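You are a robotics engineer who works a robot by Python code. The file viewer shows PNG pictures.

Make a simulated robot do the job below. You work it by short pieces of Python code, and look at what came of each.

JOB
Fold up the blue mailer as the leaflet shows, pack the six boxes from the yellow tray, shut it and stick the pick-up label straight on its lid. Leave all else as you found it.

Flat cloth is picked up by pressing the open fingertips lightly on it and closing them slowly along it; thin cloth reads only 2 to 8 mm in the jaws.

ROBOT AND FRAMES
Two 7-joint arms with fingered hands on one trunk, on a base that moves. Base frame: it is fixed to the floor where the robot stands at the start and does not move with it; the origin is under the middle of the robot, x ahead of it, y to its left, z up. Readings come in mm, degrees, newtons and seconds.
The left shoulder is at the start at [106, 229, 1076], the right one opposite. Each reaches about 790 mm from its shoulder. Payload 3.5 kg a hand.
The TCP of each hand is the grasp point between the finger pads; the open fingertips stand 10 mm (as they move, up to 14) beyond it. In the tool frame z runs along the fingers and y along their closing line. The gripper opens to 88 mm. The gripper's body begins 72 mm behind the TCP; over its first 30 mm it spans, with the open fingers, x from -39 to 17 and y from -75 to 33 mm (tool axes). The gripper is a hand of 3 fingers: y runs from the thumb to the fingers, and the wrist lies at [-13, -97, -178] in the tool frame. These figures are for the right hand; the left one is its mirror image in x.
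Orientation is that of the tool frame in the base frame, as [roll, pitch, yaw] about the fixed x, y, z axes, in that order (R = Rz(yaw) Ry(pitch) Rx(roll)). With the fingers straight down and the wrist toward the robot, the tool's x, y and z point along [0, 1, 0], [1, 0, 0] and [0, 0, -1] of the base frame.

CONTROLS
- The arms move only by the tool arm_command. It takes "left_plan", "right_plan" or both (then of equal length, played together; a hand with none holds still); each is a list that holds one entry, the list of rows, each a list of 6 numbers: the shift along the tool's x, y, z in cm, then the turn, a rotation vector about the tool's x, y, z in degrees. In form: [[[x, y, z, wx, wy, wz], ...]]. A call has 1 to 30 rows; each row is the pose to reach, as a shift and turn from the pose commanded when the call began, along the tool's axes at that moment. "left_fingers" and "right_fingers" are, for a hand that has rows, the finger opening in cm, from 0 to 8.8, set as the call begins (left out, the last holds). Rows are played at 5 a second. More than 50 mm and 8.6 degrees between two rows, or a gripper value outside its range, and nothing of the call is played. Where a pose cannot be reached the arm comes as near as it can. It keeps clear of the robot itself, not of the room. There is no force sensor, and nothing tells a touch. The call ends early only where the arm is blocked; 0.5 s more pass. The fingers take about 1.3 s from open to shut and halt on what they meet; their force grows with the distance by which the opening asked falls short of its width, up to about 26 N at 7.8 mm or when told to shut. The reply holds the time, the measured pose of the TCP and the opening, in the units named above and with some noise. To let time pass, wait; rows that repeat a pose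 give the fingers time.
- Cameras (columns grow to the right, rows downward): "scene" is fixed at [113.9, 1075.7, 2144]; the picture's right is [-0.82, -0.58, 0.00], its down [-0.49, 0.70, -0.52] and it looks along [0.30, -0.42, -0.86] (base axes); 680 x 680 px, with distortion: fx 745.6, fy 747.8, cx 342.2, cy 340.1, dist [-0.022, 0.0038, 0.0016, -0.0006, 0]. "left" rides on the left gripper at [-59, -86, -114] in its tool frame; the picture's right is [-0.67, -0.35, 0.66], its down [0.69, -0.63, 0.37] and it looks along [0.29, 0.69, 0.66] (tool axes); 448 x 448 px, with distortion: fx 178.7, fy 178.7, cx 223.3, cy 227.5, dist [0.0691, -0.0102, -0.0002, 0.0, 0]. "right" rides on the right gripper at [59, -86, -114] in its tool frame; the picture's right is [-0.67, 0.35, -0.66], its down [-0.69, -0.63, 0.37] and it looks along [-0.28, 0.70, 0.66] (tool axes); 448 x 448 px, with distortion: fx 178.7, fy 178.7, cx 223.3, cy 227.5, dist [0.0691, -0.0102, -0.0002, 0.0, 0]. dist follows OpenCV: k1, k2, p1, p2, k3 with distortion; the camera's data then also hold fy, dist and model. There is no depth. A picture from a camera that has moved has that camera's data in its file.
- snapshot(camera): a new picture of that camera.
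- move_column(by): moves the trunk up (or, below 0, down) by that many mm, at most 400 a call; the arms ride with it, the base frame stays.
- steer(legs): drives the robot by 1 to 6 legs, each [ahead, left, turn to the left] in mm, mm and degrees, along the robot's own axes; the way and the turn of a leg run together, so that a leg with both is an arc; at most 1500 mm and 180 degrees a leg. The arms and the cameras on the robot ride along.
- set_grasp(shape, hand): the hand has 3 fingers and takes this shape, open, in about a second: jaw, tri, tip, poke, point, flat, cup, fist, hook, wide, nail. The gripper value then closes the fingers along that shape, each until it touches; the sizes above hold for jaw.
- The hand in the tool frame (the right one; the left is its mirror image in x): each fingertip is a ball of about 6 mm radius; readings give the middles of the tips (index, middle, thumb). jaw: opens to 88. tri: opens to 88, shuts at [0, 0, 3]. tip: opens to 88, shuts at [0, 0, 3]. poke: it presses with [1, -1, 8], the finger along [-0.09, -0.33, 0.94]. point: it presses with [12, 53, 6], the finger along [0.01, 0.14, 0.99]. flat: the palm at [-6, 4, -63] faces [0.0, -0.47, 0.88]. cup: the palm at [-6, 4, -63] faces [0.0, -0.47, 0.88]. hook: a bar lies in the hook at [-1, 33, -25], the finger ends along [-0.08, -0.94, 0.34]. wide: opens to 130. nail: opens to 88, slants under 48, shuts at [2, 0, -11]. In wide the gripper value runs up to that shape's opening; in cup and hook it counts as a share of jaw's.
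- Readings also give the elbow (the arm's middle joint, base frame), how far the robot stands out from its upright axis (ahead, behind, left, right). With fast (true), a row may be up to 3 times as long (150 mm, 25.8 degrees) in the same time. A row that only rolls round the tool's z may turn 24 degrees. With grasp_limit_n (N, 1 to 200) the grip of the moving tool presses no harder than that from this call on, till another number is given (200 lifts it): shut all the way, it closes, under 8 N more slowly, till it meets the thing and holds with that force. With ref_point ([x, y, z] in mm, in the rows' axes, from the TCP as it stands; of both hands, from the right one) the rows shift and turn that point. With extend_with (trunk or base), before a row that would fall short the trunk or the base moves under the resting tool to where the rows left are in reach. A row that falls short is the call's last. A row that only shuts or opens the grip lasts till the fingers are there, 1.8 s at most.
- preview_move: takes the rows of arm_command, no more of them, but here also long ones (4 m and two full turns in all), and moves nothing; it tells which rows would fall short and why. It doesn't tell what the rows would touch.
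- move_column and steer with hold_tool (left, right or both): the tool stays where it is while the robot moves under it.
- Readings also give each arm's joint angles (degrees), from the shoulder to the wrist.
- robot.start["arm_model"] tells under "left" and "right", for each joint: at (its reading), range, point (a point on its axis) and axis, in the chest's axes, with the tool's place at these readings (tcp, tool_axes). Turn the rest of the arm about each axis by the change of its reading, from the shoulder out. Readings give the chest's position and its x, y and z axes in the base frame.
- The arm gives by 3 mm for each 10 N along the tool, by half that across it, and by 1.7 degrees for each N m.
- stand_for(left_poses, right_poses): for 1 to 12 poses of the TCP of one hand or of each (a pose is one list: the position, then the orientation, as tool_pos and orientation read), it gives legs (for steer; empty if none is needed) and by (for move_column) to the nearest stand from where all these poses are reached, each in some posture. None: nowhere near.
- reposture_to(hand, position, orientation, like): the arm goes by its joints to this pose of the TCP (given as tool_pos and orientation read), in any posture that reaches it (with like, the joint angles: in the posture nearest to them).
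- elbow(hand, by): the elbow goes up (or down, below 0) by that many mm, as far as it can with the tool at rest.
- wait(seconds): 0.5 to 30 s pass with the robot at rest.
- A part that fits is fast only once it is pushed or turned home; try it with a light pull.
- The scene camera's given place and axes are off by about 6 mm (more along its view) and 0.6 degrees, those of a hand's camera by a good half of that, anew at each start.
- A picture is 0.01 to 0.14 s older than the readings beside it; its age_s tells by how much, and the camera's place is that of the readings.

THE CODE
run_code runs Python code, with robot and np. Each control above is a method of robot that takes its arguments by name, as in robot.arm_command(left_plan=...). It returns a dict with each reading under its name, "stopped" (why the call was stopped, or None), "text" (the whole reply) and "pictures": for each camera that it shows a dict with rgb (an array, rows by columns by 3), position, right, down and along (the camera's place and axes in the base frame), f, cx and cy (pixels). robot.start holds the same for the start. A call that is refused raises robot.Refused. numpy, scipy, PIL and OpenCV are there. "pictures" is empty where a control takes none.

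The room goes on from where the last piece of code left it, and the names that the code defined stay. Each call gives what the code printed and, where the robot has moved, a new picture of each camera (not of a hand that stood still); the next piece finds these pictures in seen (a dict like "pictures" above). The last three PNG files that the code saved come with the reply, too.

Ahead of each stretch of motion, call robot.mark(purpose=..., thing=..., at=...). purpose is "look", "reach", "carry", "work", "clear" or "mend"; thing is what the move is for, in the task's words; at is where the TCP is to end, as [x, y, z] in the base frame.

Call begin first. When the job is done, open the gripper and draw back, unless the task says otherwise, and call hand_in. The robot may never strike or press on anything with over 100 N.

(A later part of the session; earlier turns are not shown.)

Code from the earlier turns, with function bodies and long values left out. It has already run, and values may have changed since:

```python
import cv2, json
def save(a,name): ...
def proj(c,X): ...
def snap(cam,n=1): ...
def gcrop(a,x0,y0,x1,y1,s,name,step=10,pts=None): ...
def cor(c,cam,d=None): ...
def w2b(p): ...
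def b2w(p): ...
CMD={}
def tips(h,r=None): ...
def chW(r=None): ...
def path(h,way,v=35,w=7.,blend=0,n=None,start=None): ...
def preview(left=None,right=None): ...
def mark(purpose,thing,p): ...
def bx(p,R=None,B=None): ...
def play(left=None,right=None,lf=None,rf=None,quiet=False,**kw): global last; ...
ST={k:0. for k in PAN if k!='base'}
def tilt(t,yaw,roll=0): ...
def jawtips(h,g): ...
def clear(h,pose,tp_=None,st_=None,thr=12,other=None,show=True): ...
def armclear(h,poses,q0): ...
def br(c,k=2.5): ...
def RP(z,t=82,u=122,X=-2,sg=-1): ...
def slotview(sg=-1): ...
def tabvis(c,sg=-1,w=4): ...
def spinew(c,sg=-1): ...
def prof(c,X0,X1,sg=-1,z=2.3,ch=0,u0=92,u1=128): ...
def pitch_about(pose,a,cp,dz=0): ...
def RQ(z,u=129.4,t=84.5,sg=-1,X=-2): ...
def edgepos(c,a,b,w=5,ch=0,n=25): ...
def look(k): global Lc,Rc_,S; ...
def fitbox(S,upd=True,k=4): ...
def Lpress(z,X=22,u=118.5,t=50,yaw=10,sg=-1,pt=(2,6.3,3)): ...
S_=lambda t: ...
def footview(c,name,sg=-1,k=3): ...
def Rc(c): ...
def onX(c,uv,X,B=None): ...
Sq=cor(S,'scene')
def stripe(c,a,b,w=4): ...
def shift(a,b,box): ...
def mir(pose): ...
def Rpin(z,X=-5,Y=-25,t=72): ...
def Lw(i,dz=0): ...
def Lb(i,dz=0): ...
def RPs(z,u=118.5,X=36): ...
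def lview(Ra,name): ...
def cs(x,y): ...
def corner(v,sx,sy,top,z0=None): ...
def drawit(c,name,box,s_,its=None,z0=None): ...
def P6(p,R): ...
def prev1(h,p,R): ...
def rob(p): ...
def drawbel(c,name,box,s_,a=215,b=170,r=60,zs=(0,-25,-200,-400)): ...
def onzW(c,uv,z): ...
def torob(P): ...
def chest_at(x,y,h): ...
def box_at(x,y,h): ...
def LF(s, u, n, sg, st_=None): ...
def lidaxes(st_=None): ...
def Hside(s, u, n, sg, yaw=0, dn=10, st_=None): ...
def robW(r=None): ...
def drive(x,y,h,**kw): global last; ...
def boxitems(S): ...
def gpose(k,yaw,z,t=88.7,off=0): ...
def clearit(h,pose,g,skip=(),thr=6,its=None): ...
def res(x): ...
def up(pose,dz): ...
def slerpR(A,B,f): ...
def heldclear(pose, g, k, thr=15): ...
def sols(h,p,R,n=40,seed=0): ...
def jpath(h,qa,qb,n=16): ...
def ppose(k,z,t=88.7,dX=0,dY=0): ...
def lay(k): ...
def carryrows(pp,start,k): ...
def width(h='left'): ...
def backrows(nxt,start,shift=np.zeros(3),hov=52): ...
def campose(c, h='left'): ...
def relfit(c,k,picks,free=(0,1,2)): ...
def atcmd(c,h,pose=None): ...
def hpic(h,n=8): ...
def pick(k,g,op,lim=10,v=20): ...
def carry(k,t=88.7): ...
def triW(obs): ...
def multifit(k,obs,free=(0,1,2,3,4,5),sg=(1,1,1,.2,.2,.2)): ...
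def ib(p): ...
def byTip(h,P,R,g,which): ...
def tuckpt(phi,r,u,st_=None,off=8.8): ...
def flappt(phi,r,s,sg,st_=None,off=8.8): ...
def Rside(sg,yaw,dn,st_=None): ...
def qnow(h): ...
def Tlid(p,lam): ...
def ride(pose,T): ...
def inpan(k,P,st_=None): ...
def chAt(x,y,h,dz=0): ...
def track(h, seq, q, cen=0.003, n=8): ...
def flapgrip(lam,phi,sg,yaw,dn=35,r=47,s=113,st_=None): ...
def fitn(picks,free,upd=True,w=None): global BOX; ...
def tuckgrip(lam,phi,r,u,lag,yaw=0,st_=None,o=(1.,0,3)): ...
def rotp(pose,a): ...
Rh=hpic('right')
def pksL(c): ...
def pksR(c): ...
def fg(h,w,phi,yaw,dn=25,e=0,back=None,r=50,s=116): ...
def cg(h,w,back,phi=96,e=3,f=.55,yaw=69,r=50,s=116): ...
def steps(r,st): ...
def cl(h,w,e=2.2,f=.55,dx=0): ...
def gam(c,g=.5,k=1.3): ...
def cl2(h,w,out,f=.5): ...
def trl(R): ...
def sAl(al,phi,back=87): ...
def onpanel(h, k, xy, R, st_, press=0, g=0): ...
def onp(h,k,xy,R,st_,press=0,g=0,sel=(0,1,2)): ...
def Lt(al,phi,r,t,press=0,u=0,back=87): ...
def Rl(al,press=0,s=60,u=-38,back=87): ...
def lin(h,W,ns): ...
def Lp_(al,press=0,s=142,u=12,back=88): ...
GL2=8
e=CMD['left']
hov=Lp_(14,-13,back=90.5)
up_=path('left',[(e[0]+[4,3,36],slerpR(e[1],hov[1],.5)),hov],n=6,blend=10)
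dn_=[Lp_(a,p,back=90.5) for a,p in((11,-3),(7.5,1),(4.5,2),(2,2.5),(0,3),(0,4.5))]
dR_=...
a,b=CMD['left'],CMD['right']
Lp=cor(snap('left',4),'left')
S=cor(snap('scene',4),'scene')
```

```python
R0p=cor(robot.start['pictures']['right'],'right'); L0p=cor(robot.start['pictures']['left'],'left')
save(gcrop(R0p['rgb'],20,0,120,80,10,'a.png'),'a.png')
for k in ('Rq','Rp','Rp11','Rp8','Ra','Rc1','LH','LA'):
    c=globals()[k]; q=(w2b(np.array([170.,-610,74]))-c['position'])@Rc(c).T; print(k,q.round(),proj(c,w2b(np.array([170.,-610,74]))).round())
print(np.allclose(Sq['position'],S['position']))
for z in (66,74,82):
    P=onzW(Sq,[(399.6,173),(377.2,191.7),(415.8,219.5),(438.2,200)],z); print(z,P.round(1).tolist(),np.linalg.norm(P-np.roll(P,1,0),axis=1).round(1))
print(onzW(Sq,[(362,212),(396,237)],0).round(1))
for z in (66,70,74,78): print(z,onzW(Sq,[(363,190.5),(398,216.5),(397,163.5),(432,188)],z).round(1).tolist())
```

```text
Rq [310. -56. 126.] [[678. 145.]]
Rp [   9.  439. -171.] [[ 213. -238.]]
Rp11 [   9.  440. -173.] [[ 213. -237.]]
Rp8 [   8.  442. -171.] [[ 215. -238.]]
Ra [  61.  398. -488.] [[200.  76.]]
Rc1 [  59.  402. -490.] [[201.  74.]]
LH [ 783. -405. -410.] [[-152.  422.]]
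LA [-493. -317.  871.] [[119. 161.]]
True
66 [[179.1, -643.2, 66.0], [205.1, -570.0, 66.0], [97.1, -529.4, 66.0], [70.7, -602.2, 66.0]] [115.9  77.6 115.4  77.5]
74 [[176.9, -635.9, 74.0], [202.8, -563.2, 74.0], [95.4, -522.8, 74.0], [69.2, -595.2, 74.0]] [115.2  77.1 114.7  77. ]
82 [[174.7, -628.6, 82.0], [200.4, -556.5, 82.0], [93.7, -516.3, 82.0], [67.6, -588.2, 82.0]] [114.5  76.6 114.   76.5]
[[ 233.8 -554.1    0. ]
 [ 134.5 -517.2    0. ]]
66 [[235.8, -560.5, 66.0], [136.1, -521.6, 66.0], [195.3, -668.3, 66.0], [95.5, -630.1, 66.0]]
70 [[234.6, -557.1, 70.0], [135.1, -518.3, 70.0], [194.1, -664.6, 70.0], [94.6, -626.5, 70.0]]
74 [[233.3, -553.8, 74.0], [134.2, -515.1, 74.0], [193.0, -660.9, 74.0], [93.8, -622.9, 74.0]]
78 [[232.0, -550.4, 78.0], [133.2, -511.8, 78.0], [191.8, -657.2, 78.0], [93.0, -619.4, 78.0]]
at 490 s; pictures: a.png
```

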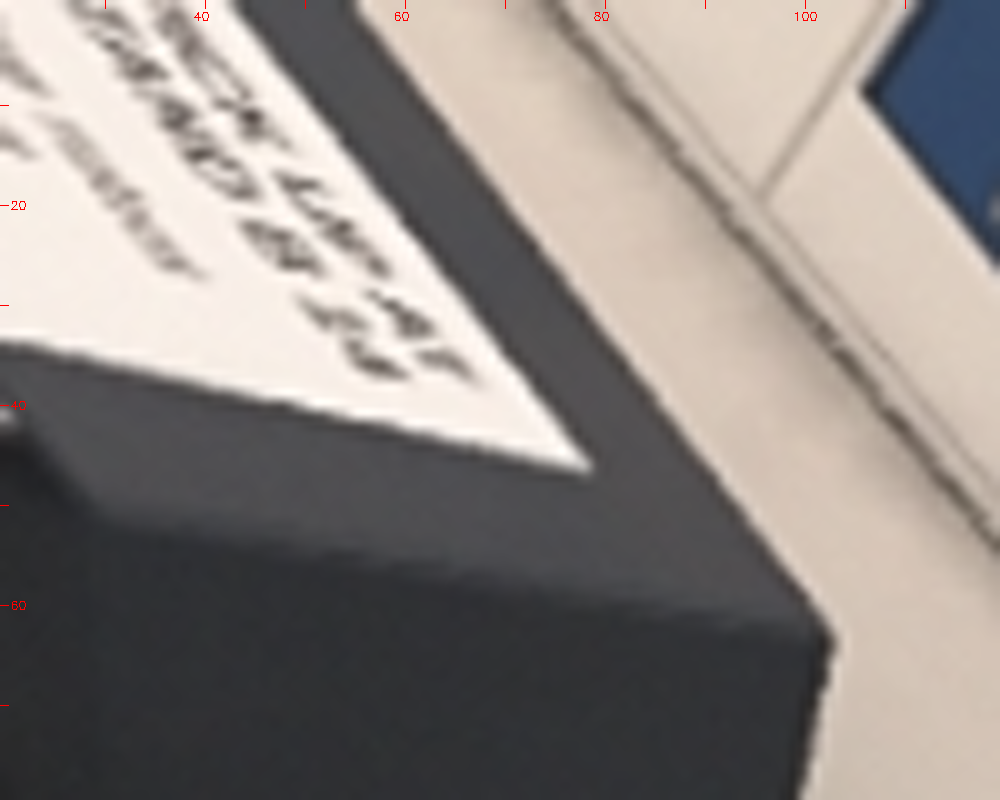

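```python
for a,b in(((399.6,173),(79,46.5)),((397,163.5),(103,63)),((432,188),(30,52))):
    try: print(triW([(Sq,a),(R0p,b)]))
    except Exception as e: print(e); print(triW(Sq,a,R0p,b))
save(gcrop(Rh['rgb'],330,130,448,230,8,'b.png'),'b.png')
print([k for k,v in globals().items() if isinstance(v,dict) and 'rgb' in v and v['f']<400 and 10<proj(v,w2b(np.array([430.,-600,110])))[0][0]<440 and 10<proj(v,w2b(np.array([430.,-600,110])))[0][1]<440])
```

```text
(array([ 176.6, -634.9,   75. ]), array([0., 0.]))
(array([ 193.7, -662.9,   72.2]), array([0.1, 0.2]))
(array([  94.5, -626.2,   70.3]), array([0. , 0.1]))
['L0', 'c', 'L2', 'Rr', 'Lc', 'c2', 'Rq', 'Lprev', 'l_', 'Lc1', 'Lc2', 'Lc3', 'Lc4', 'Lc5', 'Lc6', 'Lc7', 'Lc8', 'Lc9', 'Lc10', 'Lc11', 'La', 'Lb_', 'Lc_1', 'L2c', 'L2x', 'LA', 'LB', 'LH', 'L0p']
at 490 s; pictures: b.png
```

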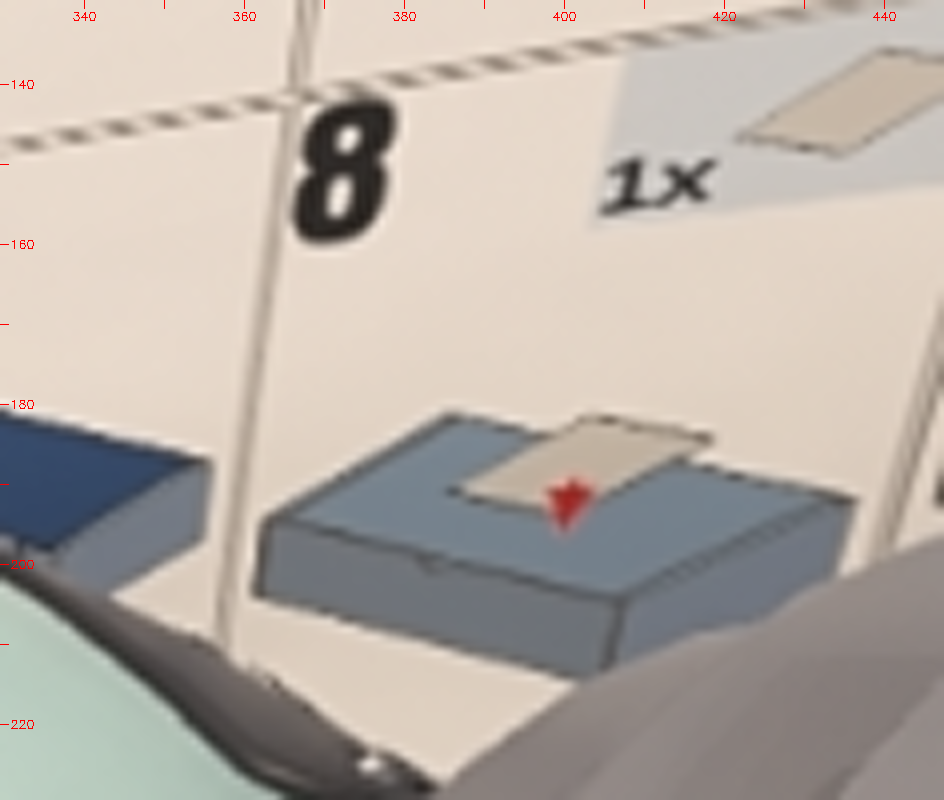

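```python
S=cor(snap('scene',8),'scene')
ST.update(sAl(0,85,90.5))
pS=[(S,'base',(81.5,125),-1.5,(239,434.3)),(S,'base',(-81.5,125),-1.5,(317,465)),(S,'front',(-156.5,-122.5),-1,(369,342.5)),(S,'back',(156.5,-122.5),-1.5,(291.3,312.5)),(S,'back',(156.5,122.5),-1.5,(234.3,418.3)),(S,'lid',(316,114),-1.5,(315.5,444.5)),(S,'lid',(316,-114),-1.5,(363.5,344))]
fitn(pS,['x','y','th','back','lid'],upd=False)
LBn=np.array([82.3,-559.,74]); LBY=-20.6; lbx=np.array([np.cos(np.radians(LBY)),np.sin(np.radians(LBY)),0])
Rg=tilt(22,LBY); gP=LBn+15*lbx; gLb=(gP-Rg@np.array([-1.,0,3]),Rg); preLb=(gLb[0]-52*lbx+[0,0,4],Rg)
R0_=CMD['right']
wr=[(np.array([175.,-160,150]),slerpR(R0_[1],Rg,.12)),(np.array([95.,-360,140]),slerpR(R0_[1],Rg,.6)),(preLb[0]+[-8,40,14],slerpR(R0_[1],Rg,.95)),preLb]
rR=path('right',wr,v=40,w=7.5,blend=30)
wL_=(bx([25,100,138]),tilt(72,-50,-5))
rL=path('left',[(CMD['left'][0]+[5,25,30],slerpR(CMD['left'][1],wL_[1],.15)),wL_],n=9,blend=15)
print(len(rR),steps(rR,R0_),steps(rL,CMD['left']))
t=preview(left=rL+[rL[-1]]*(len(rR)+2-len(rL)),right=rR+path('right',[gLb],n=2,start=preLb))
track('right',[(str(i),*b,chW()) for i,b in enumerate([R0_]+rR[3::4]+[preLb,gLb])],qnow('right'))
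print(armclear('right',rR[::3]+[gLb],qnow('right'))); clear('right',gLb,36,thr=30); clear('right',preLb,36,thr=30)
```

```text
{'x': 158.5, 'y': -69.8, 'th': 0.6, 'back': 91.2, 'lid': 89.4} [[0.2, -0.1], [-1.8, 0.3], [0.7, 0.2], [-1.3, 2.1], [1.0, -2.6], [1.0, -0.6], [-0.7, 0.4]]
14 (np.float64(39.4), np.float64(7.6)) (np.float64(24.7), np.float64(6.7))
every row is in reach
  0        [ 97.  54. -73.  97.  95. -56.  35.] err 0.0 0.0 elb [ -39. -443.  278.] wr [ 118. -202.  271.]
  1        [ 83.  78. -60. 125.  63. -58.  65.] err 0.0 0.0 elb [-127. -545.  278.] wr [  15. -295.  279.]
  2        [ 14.  87.  -8. 142.  16. -60.  92.] err 2.6 0.3 elb [-280. -605.  221.] wr [ -95. -385.  202.]
  3        [-16.  44.  13. 134. -40. -38.  98.] err 3.6 0.5 elb [-436. -516.   56.] wr [-157. -455.   84.]
  4        [-10.  28.  21. 125. -50. -20.  92.] err 0.0 0.0 elb [-428. -457.    3.] wr [-147. -485.   56.]
  5        [ -0.  28.  22. 116. -44. -16.  82.] err 0.0 0.0 elb [-375. -458.  -11.] wr [ -99. -504.   52.]
[231, 250, 211, 165, 127, 82]
    cam-table 20
at 496 s; pictures: scene
```

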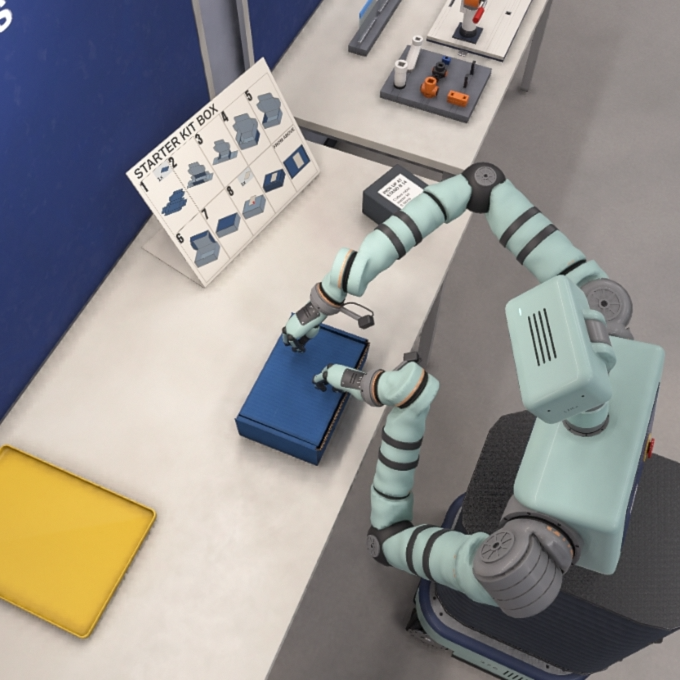

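```python
ST.update(x=159,y=-70,th=0.7,back=91,lid=89.6); BOX=[ST['x'],ST['y'],ST['th']]
mark('reach','pick-up label',gLb[0])
last=robot.set_grasp(shape='jaw',hand='right'); print(last['stopped'],last['right_shape'],last['right_fingertips'])
play(left=rL,right=rR,rf=36)
Rr=hpic('right'); Lp=hpic('left'); S=cor(snap('scene',6),'scene')
save(gcrop(gam(Rr,.8,1.25),100,100,400,400,3.2,'a.png'),'a.png')
```

```text
None jaw [[6.4, 43.3, 3.8], [-10.7, 45.9, 4.2], [-1.5, -41.4, 3.0]]
t 500.8 rows 14
left W[183.8  27.8 139.2] gap 7.5 q[ 59  35 -11 107  84 -95  32] dev [-0.8 -0.4  1.2] rot [ 0.1 -0.1  0.2]
    tipsW [[187.5, 16.1, 138.5], [197.1, 26.5, 139.2], [176.5, 35.0, 132.6]] tool [[-5.6, 10.1, 4.1], [8.5, 9.9, 2.9], [0.1, -11.8, 3.1]]
right W[  44.1 -546.6   77. ] gap 36.7 q[   2   99  -38  126  -24 -103  172] dev [-1.3 -2.6 -2.2] rot [ 0.2 -0.2  0. ]
    tipsW [[57.2, -546.0, 98.1], [51.6, -559.4, 98.4], [37.7, -543.5, 53.6]] tool [[5.3, 24.1, 3.3], [-9.2, 24.2, 2.7], [0.6, -24.3, 2.2]]
at 501 s; pictures: scene, right, left, a.png
```

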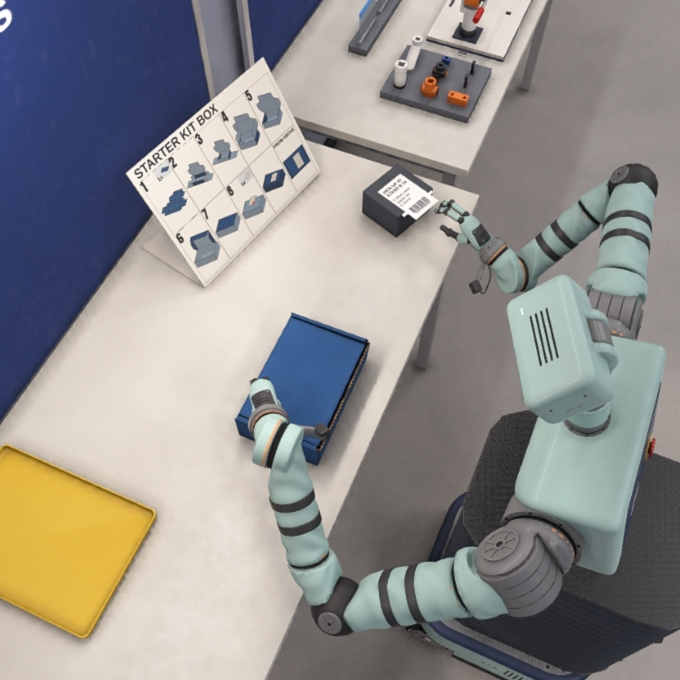

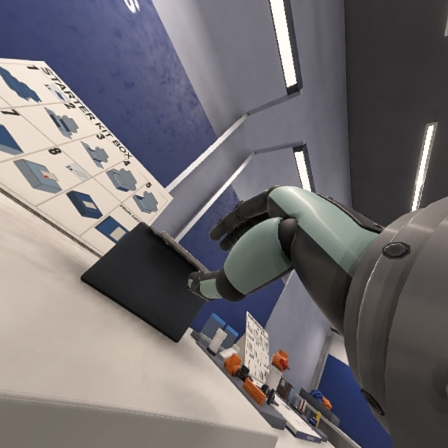

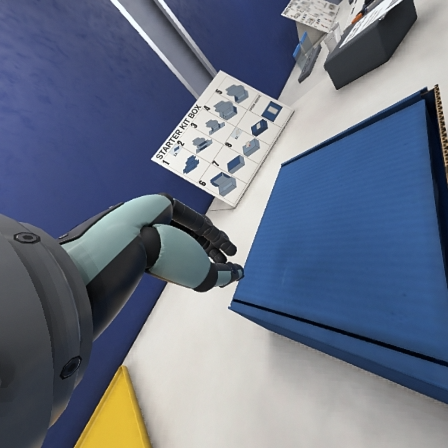

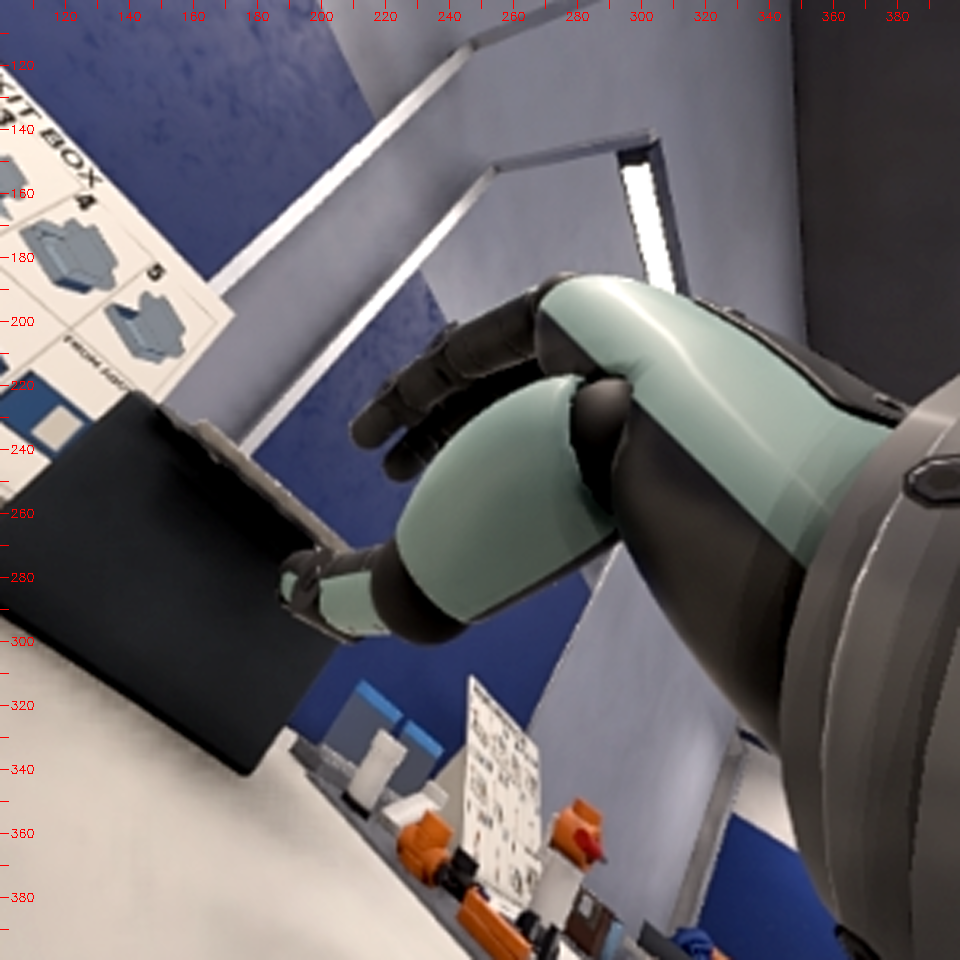

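```python
Rr=hpic('right',14); Lp=hpic('left',14); S=cor(snap('scene',14),'scene')
LQ=onzW(Sq,[(399.6,173),(377.2,191.7),(415.8,219.5),(438.2,200)],74)
save(gcrop(gam(Rr,.6,1.5),130,210,230,300,10,'a.png',10,proj(Rr,w2b(LQ[2:]))),'a.png')
save(gcrop(gam(Lp,.8,1.2),315,0,425,95,9,'b.png',10,proj(Lp,w2b(LQ))),'b.png')
save(gcrop(S['rgb'],275,135,320,185,18,'c.png',5),'c.png')
```

```text
at 501 s; pictures: a.png, b.png, c.png
```

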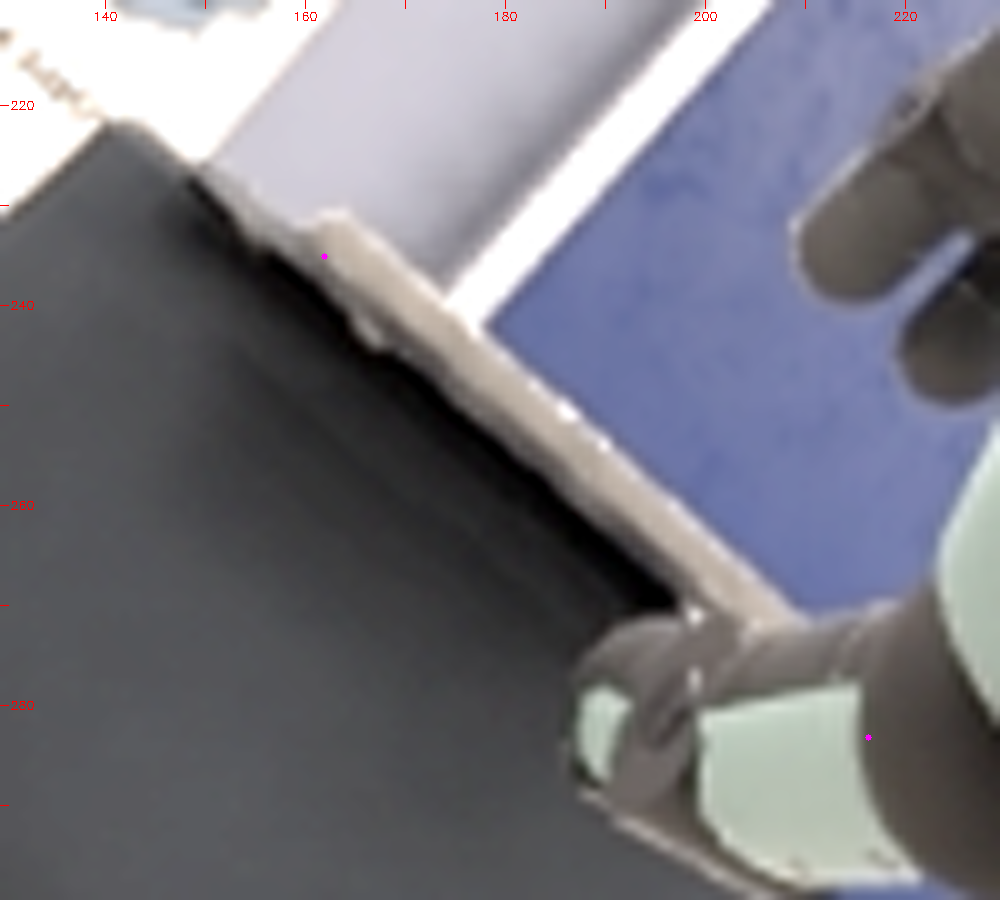

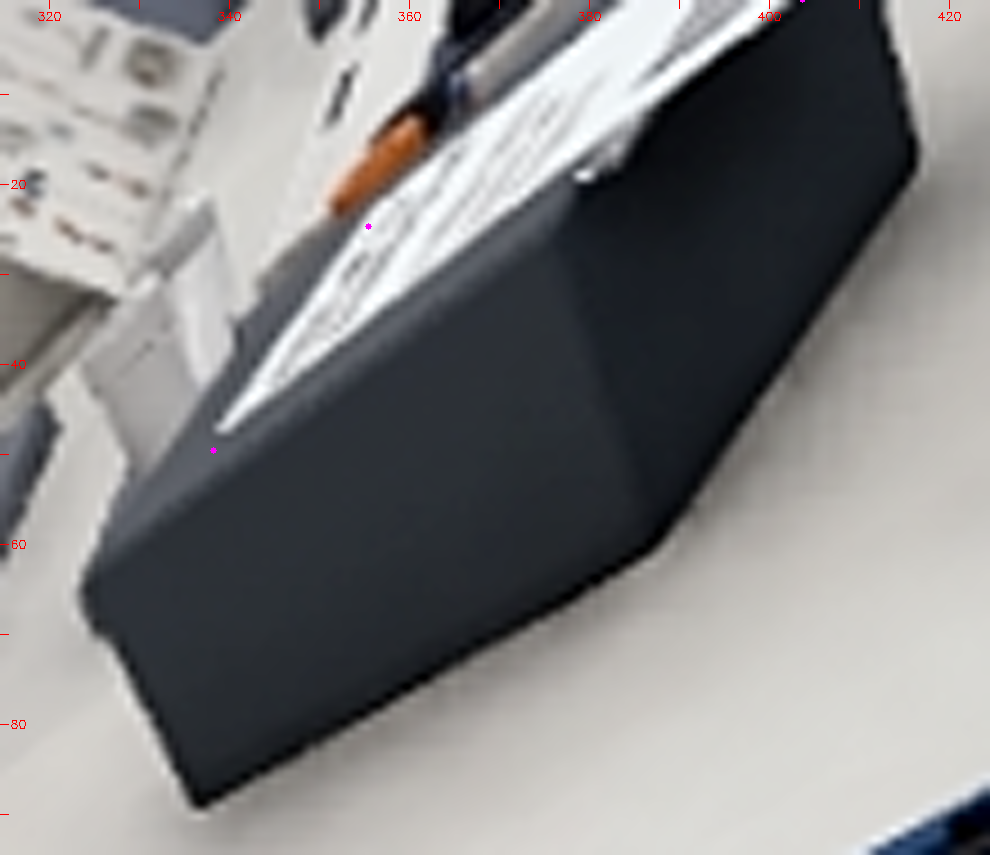

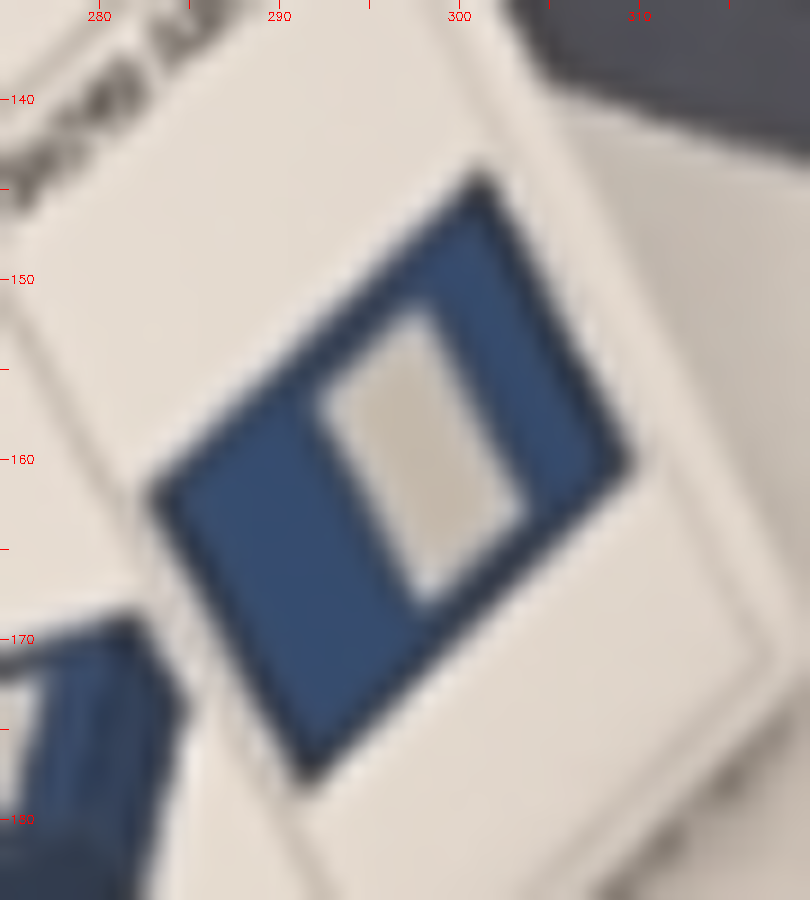

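```python
Hh=cv2.getPerspectiveTransform(np.float32([(282.3,162),(301.3,143.2),(310,160.2),(291.4,178.8)]),np.float32([(125,82),(-125,82),(-125,-82),(125,-82)]))
q=cv2.perspectiveTransform(np.float32([[(291.6,156.7),(297.8,150.8),(304.2,162.9),(298.1,169)]]),Hh)[0]; print(q.round(1),q.mean(0))
print(triW([(S,(415.8,219.5)),(Rr,(163,229.5))]),triW([(S,(377.2,191.7)),(Lp,(338.3,47.8))]))
print(triW([(S,(396,237)),(Rr,(81,278))]))
save(gcrop(S['rgb'],350,155,490,260,7,'a.png',10,proj(S,w2b(tips('right')))),'a.png')
```

```text
[[ 20.9  57.5]
 [-59.9  55.9]
 [-60.9 -61.9]
 [ 21.  -62. ]] [-19.72  -2.63]
(array([  94.6, -519.2,   78.2]), array([0. , 0.1])) (array([ 201.3, -560.3,   77.5]), array([0.2, 0.3]))
(array([ 133.4, -513.9,    4.9]), array([0.2, 0.6]))
at 501 s; pictures: a.png
```

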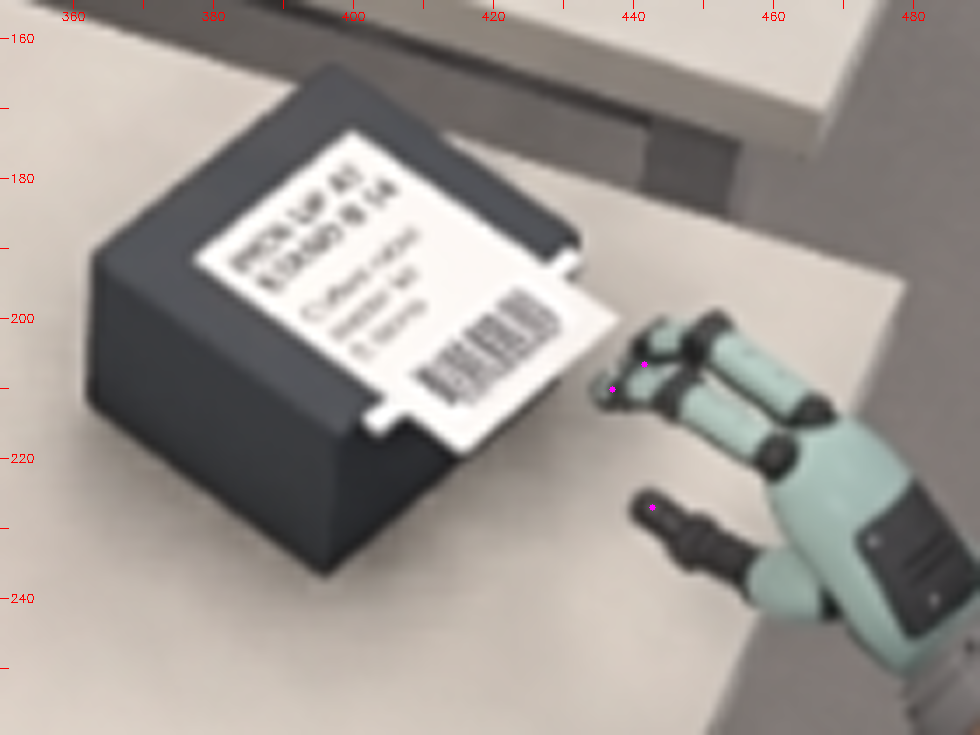

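```python
LBn=np.array([81.7,-556.,77.5]); gP=LBn+15.5*lbx; gLb=(gP-Rg@np.array([-1.,0,3]),Rg)
r=path('right',[gLb],n=4); print(gLb[0].round(1))
assert 'every row' in preview(right=r)
mark('reach','pick-up label',gLb[0])
play(right=r,rf=22,quiet=True)
play(right=[gLb],rf=0,grasp_limit_n=12)
Rr=hpic('right',6); S=cor(snap('scene',8),'scene')
save(gcrop(S['rgb'],350,155,490,260,7,'a.png',10,proj(S,w2b(tips('right')))),'a.png')
save(gcrop(gam(Rr,.6,1.5),110,170,290,340,5.5,'b.png'),'b.png')
```

```text
[  94.  -559.5   78.6]
every row is in reach
t 503.8 rows 1
right W[  92.6 -561.5   77.7] gap 0.0 q[ 10  95 -38 119 -26 -91 166] dev [-1.4 -2.  -1. ] rot [ 0.2 -0.1 -0.1]
    tipsW [[98.5, -557.9, 79.3], [93.4, -571.4, 79.8], [91.8, -560.7, 69.6]] tool [[5.5, 3.1, 3.4], [-8.9, 3.6, 3.1], [0.5, -7.8, 2.1]]
at 504 s; pictures: scene, right, a.png, b.png
```

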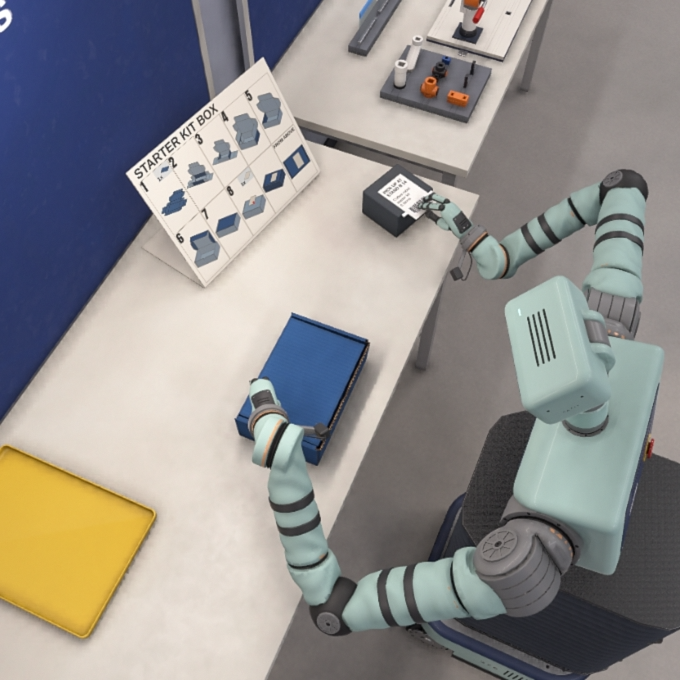

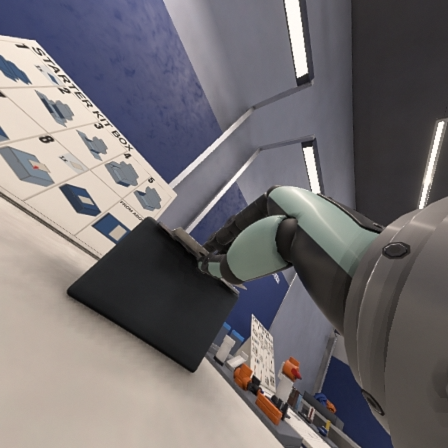

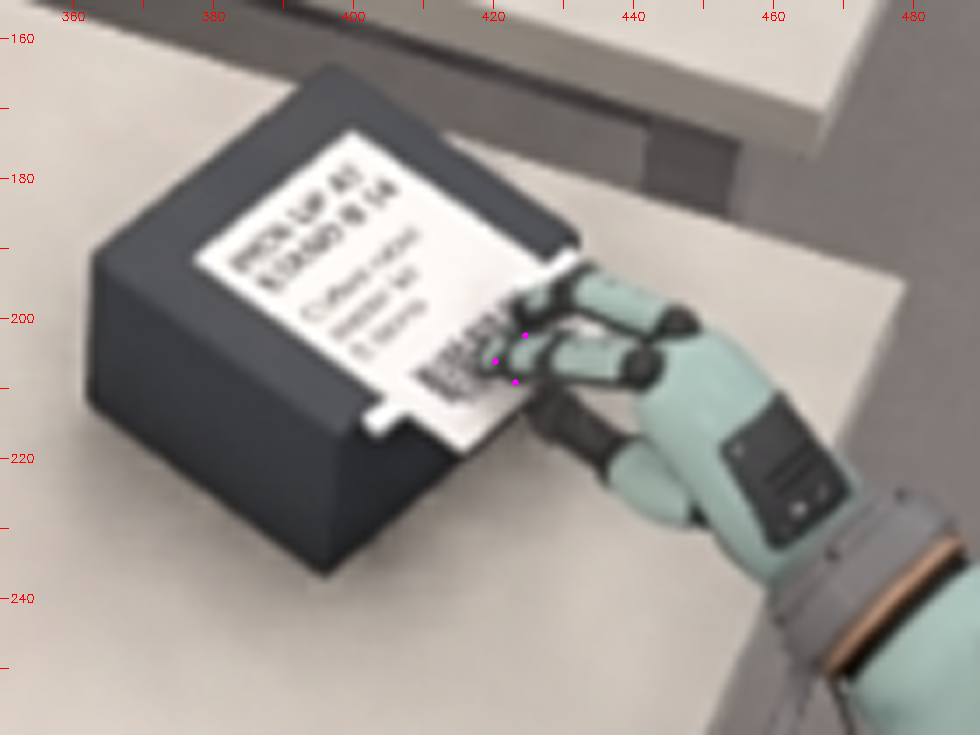

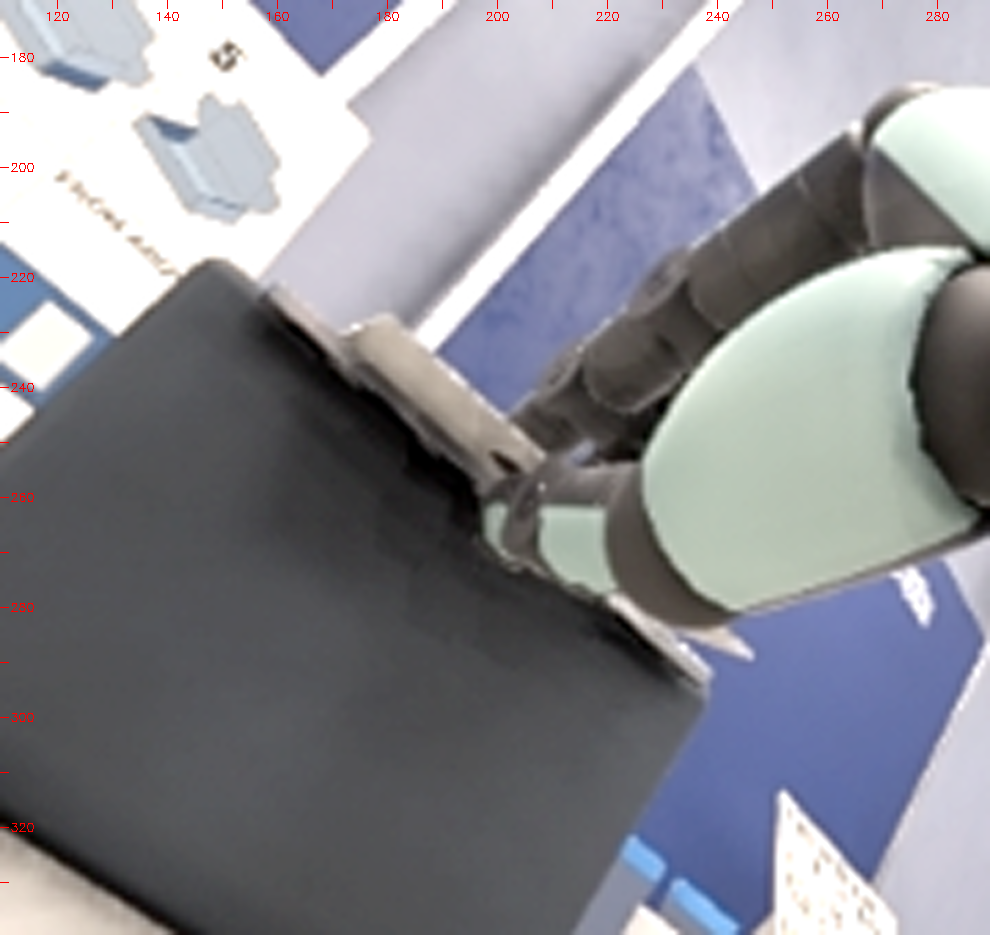

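```python
r=[(gLb[0]+dx*lbx+[0,0,h],Rg) for h,dx in((3,0.2),(8,.8),(15,2),(23,3.8),(30,6))]
assert 'every row' in preview(right=r)
mark('carry','pick-up label',r[-1][0])
play(right=r)
Rr=hpic('right',6); S=cor(snap('scene',8),'scene'); Lp=hpic('left',8)
save(gcrop(S['rgb'],350,155,490,260,7,'a.png',10,proj(S,w2b(tips('right')))),'a.png')
save(gcrop(gam(Rr,.6,1.5),110,170,290,340,5.5,'b.png'),'b.png')
save(gcrop(gam(Lp,.8,1.2),315,0,425,95,8,'c.png',10),'c.png')
```

```text
every row is in reach
t 505.3 rows 5
right W[  97.3 -565.4  107.5] gap 0.0 q[  9 101 -35 121 -21 -91 166] dev [-2.3 -3.7 -1.2] rot [ 0.2 -0.1 -0.1]
    tipsW [[102.6, -560.9, 108.5], [98.2, -574.7, 109.4], [97.1, -565.4, 101.1]] tool [[6.1, 2.2, 2.8], [-8.4, 3.4, 3.1], [-0.1, -6.0, 2.2]]
at 505 s; pictures: scene, right, a.png, b.png, c.png
```

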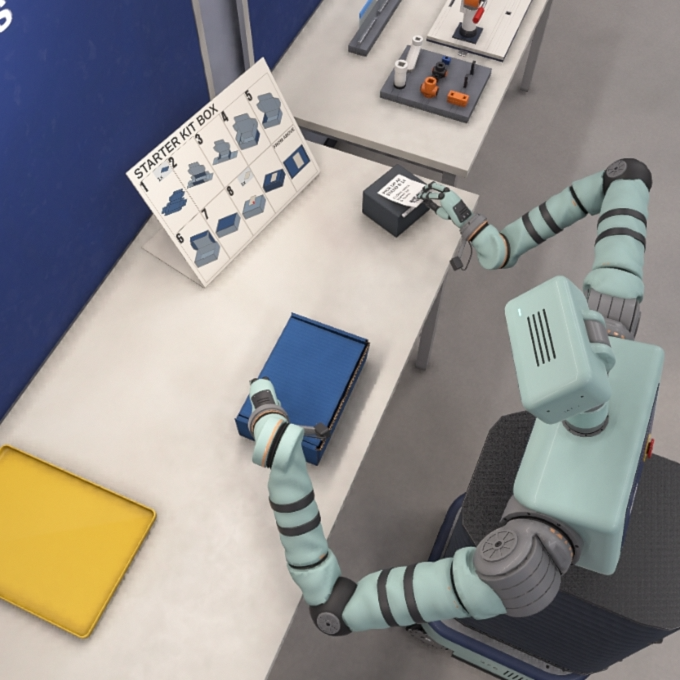

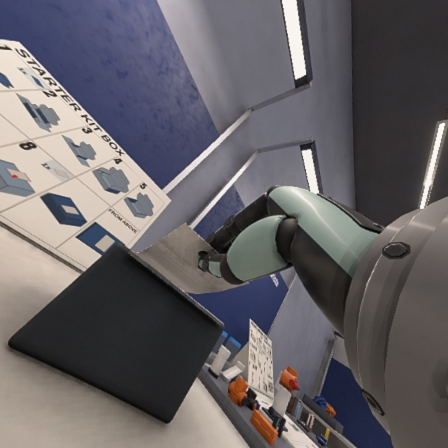

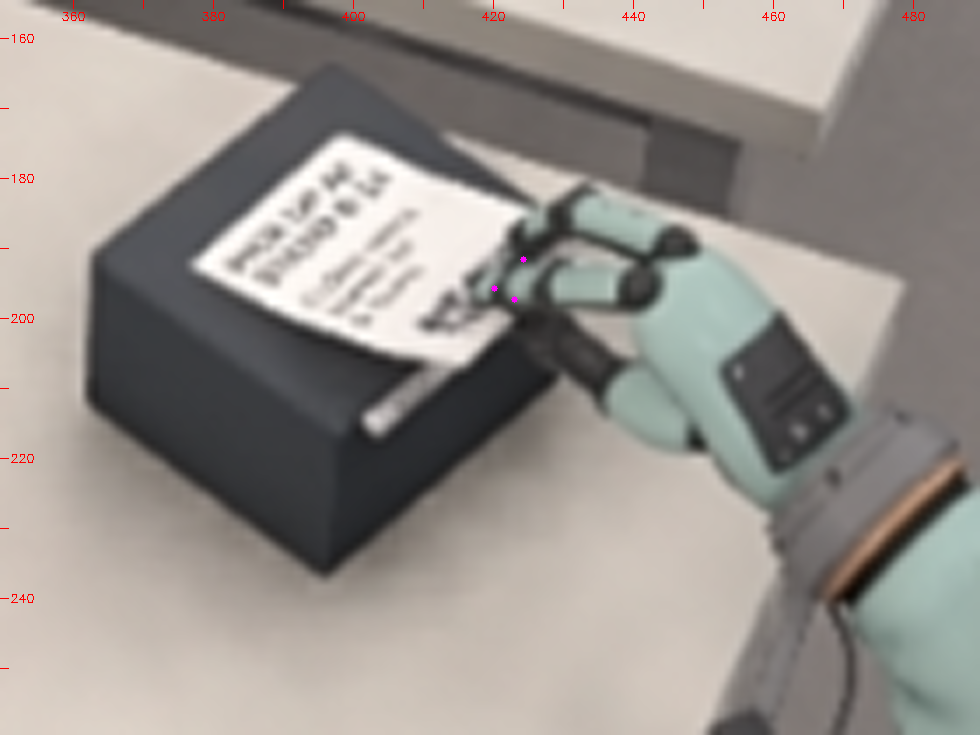

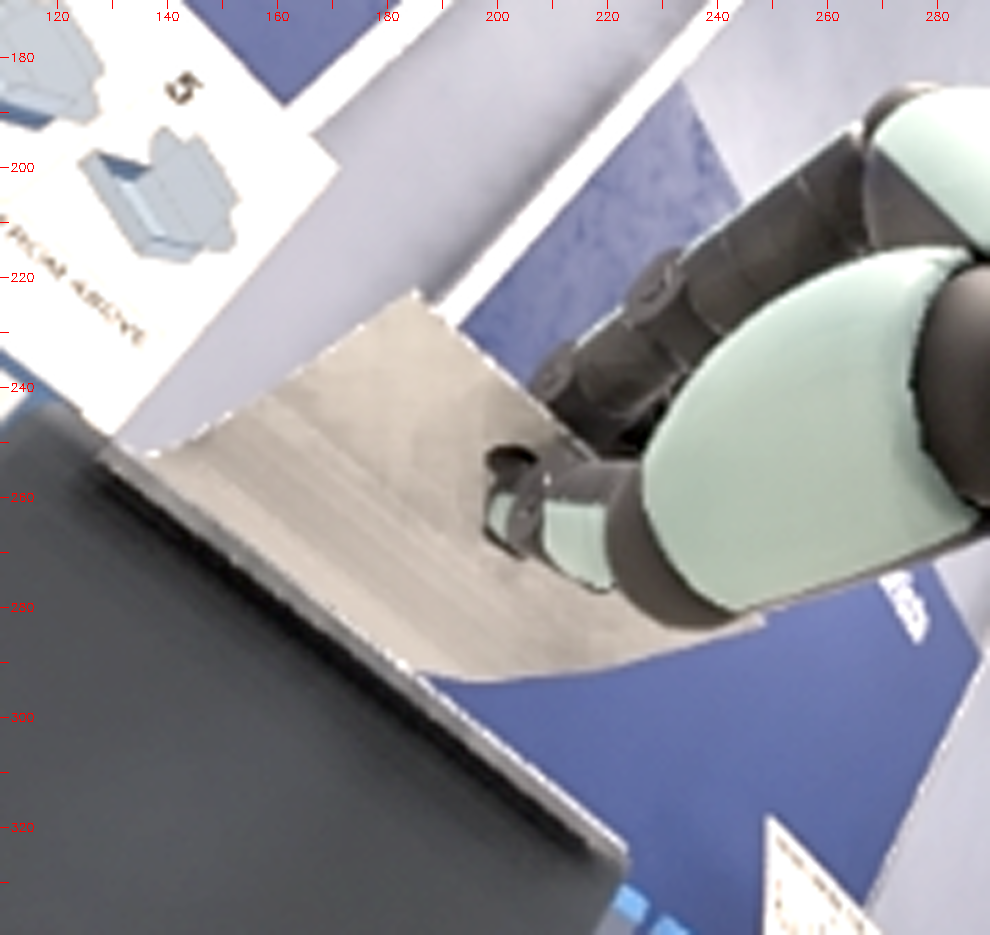

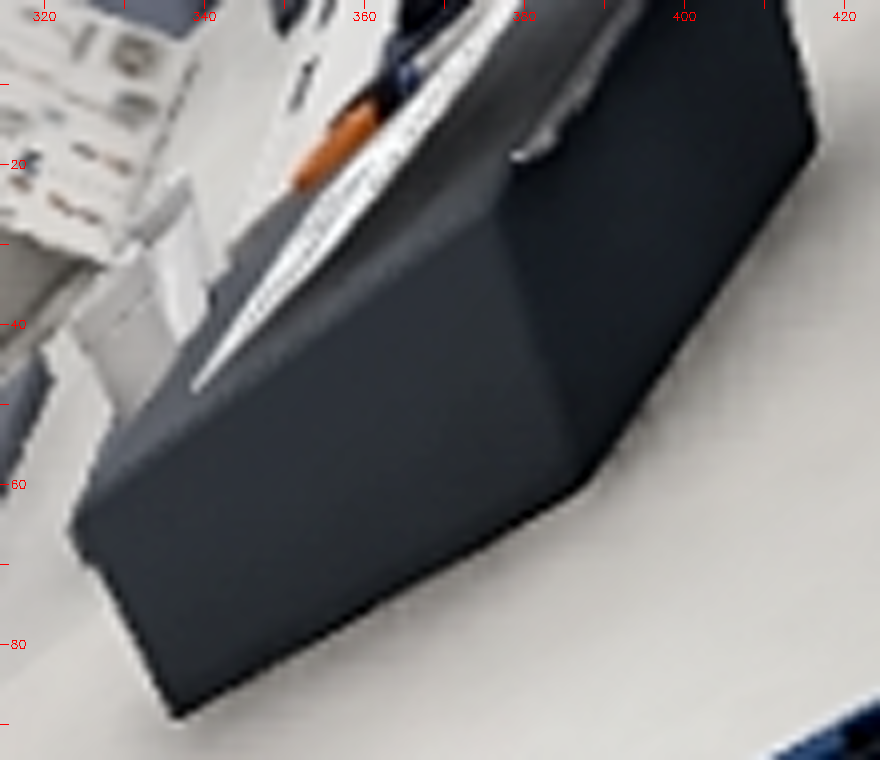

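```python
import inspect
sc=cor(snap('scene',12),'scene')
save(sc['rgb'],'sc.png')
cl=hpic('left',8)
save(cv2.resize(cl['rgb'],None,fx=2,fy=2,interpolation=cv2.INTER_CUBIC),'cl.png')
cr=hpic('right',8)
save(cv2.resize(cr['rgb'],None,fx=2,fy=2,interpolation=cv2.INTER_CUBIC),'cr.png')
```

```text
at 505 s; pictures: sc.png, cl.png, cr.png
```

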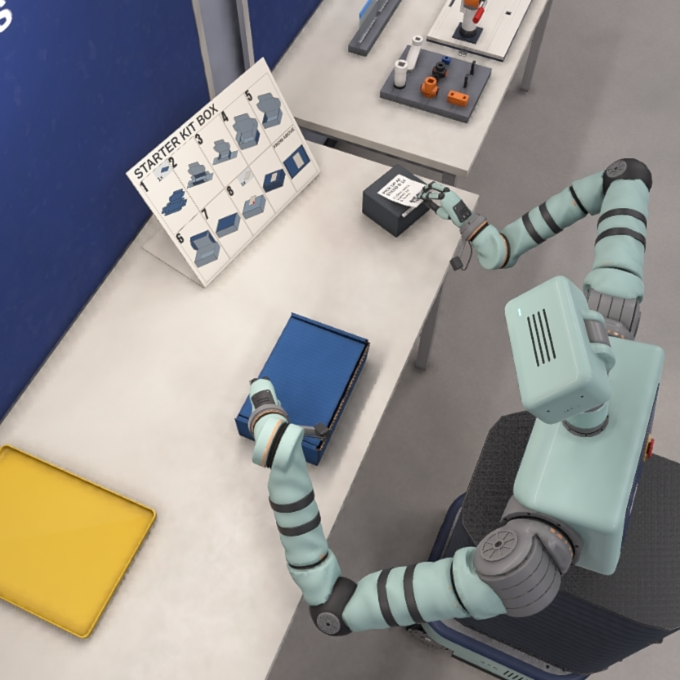

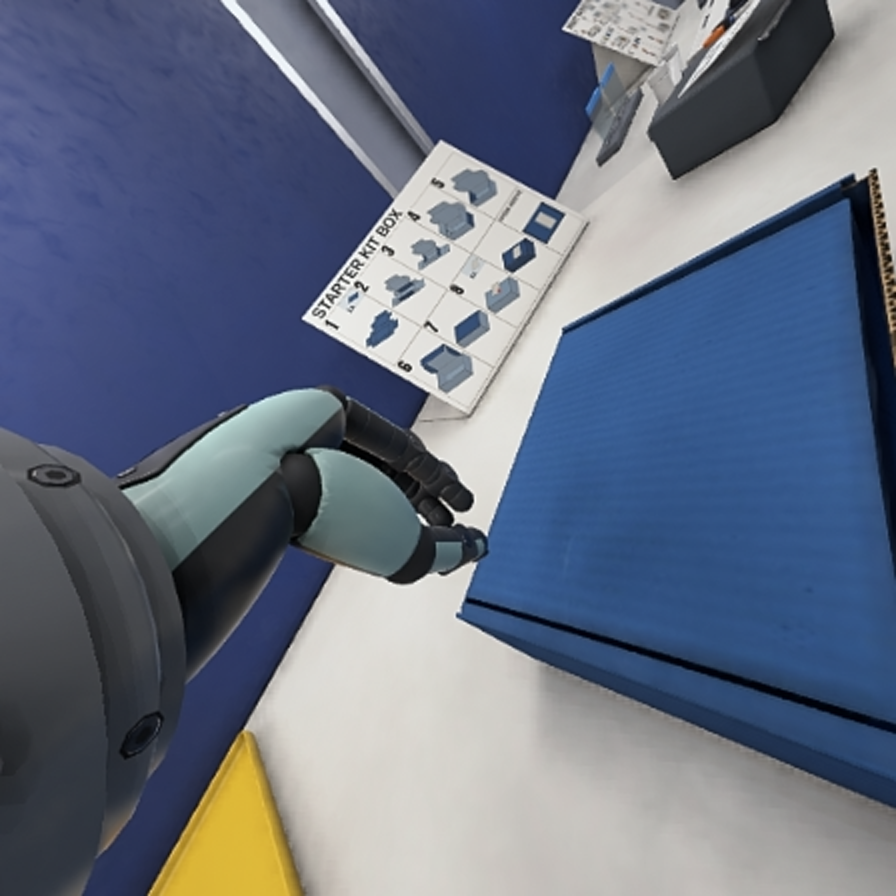

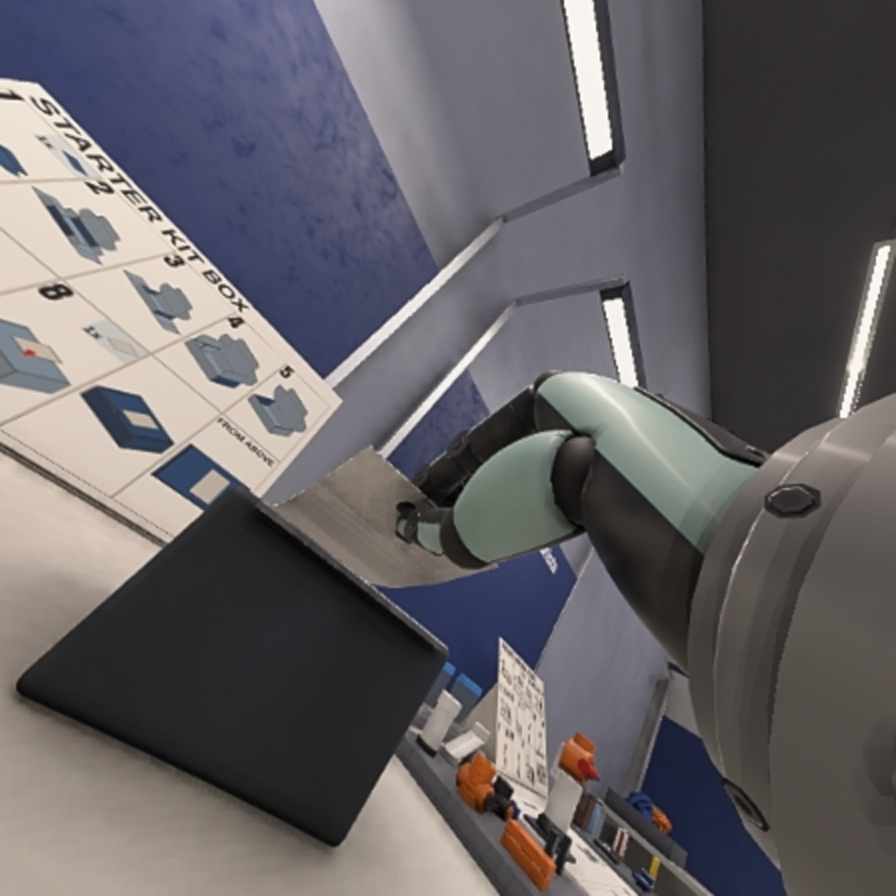

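```python
scH=snap('scene',40)
a=scH['rgb']
src=np.float32([[126,171],[263,58],[321,175],[205,286]])
Wd,Hd=1300,900
M=cv2.getPerspectiveTransform(src,np.float32([[0,0],[Wd,0],[Wd,Hd],[0,Hd]]))
im=cv2.warpPerspective(a,M,(Wd,Hd),flags=cv2.INTER_CUBIC)
save(im,'leaf.png')
gcrop(cl['rgb'],220,80,300,165,10,'leafL.png')
gcrop(cr['rgb'],0,130,150,280,6,'leafR.png')
```

```text
at 505 s; pictures: leaf.png, leafL.png, leafR.png
```

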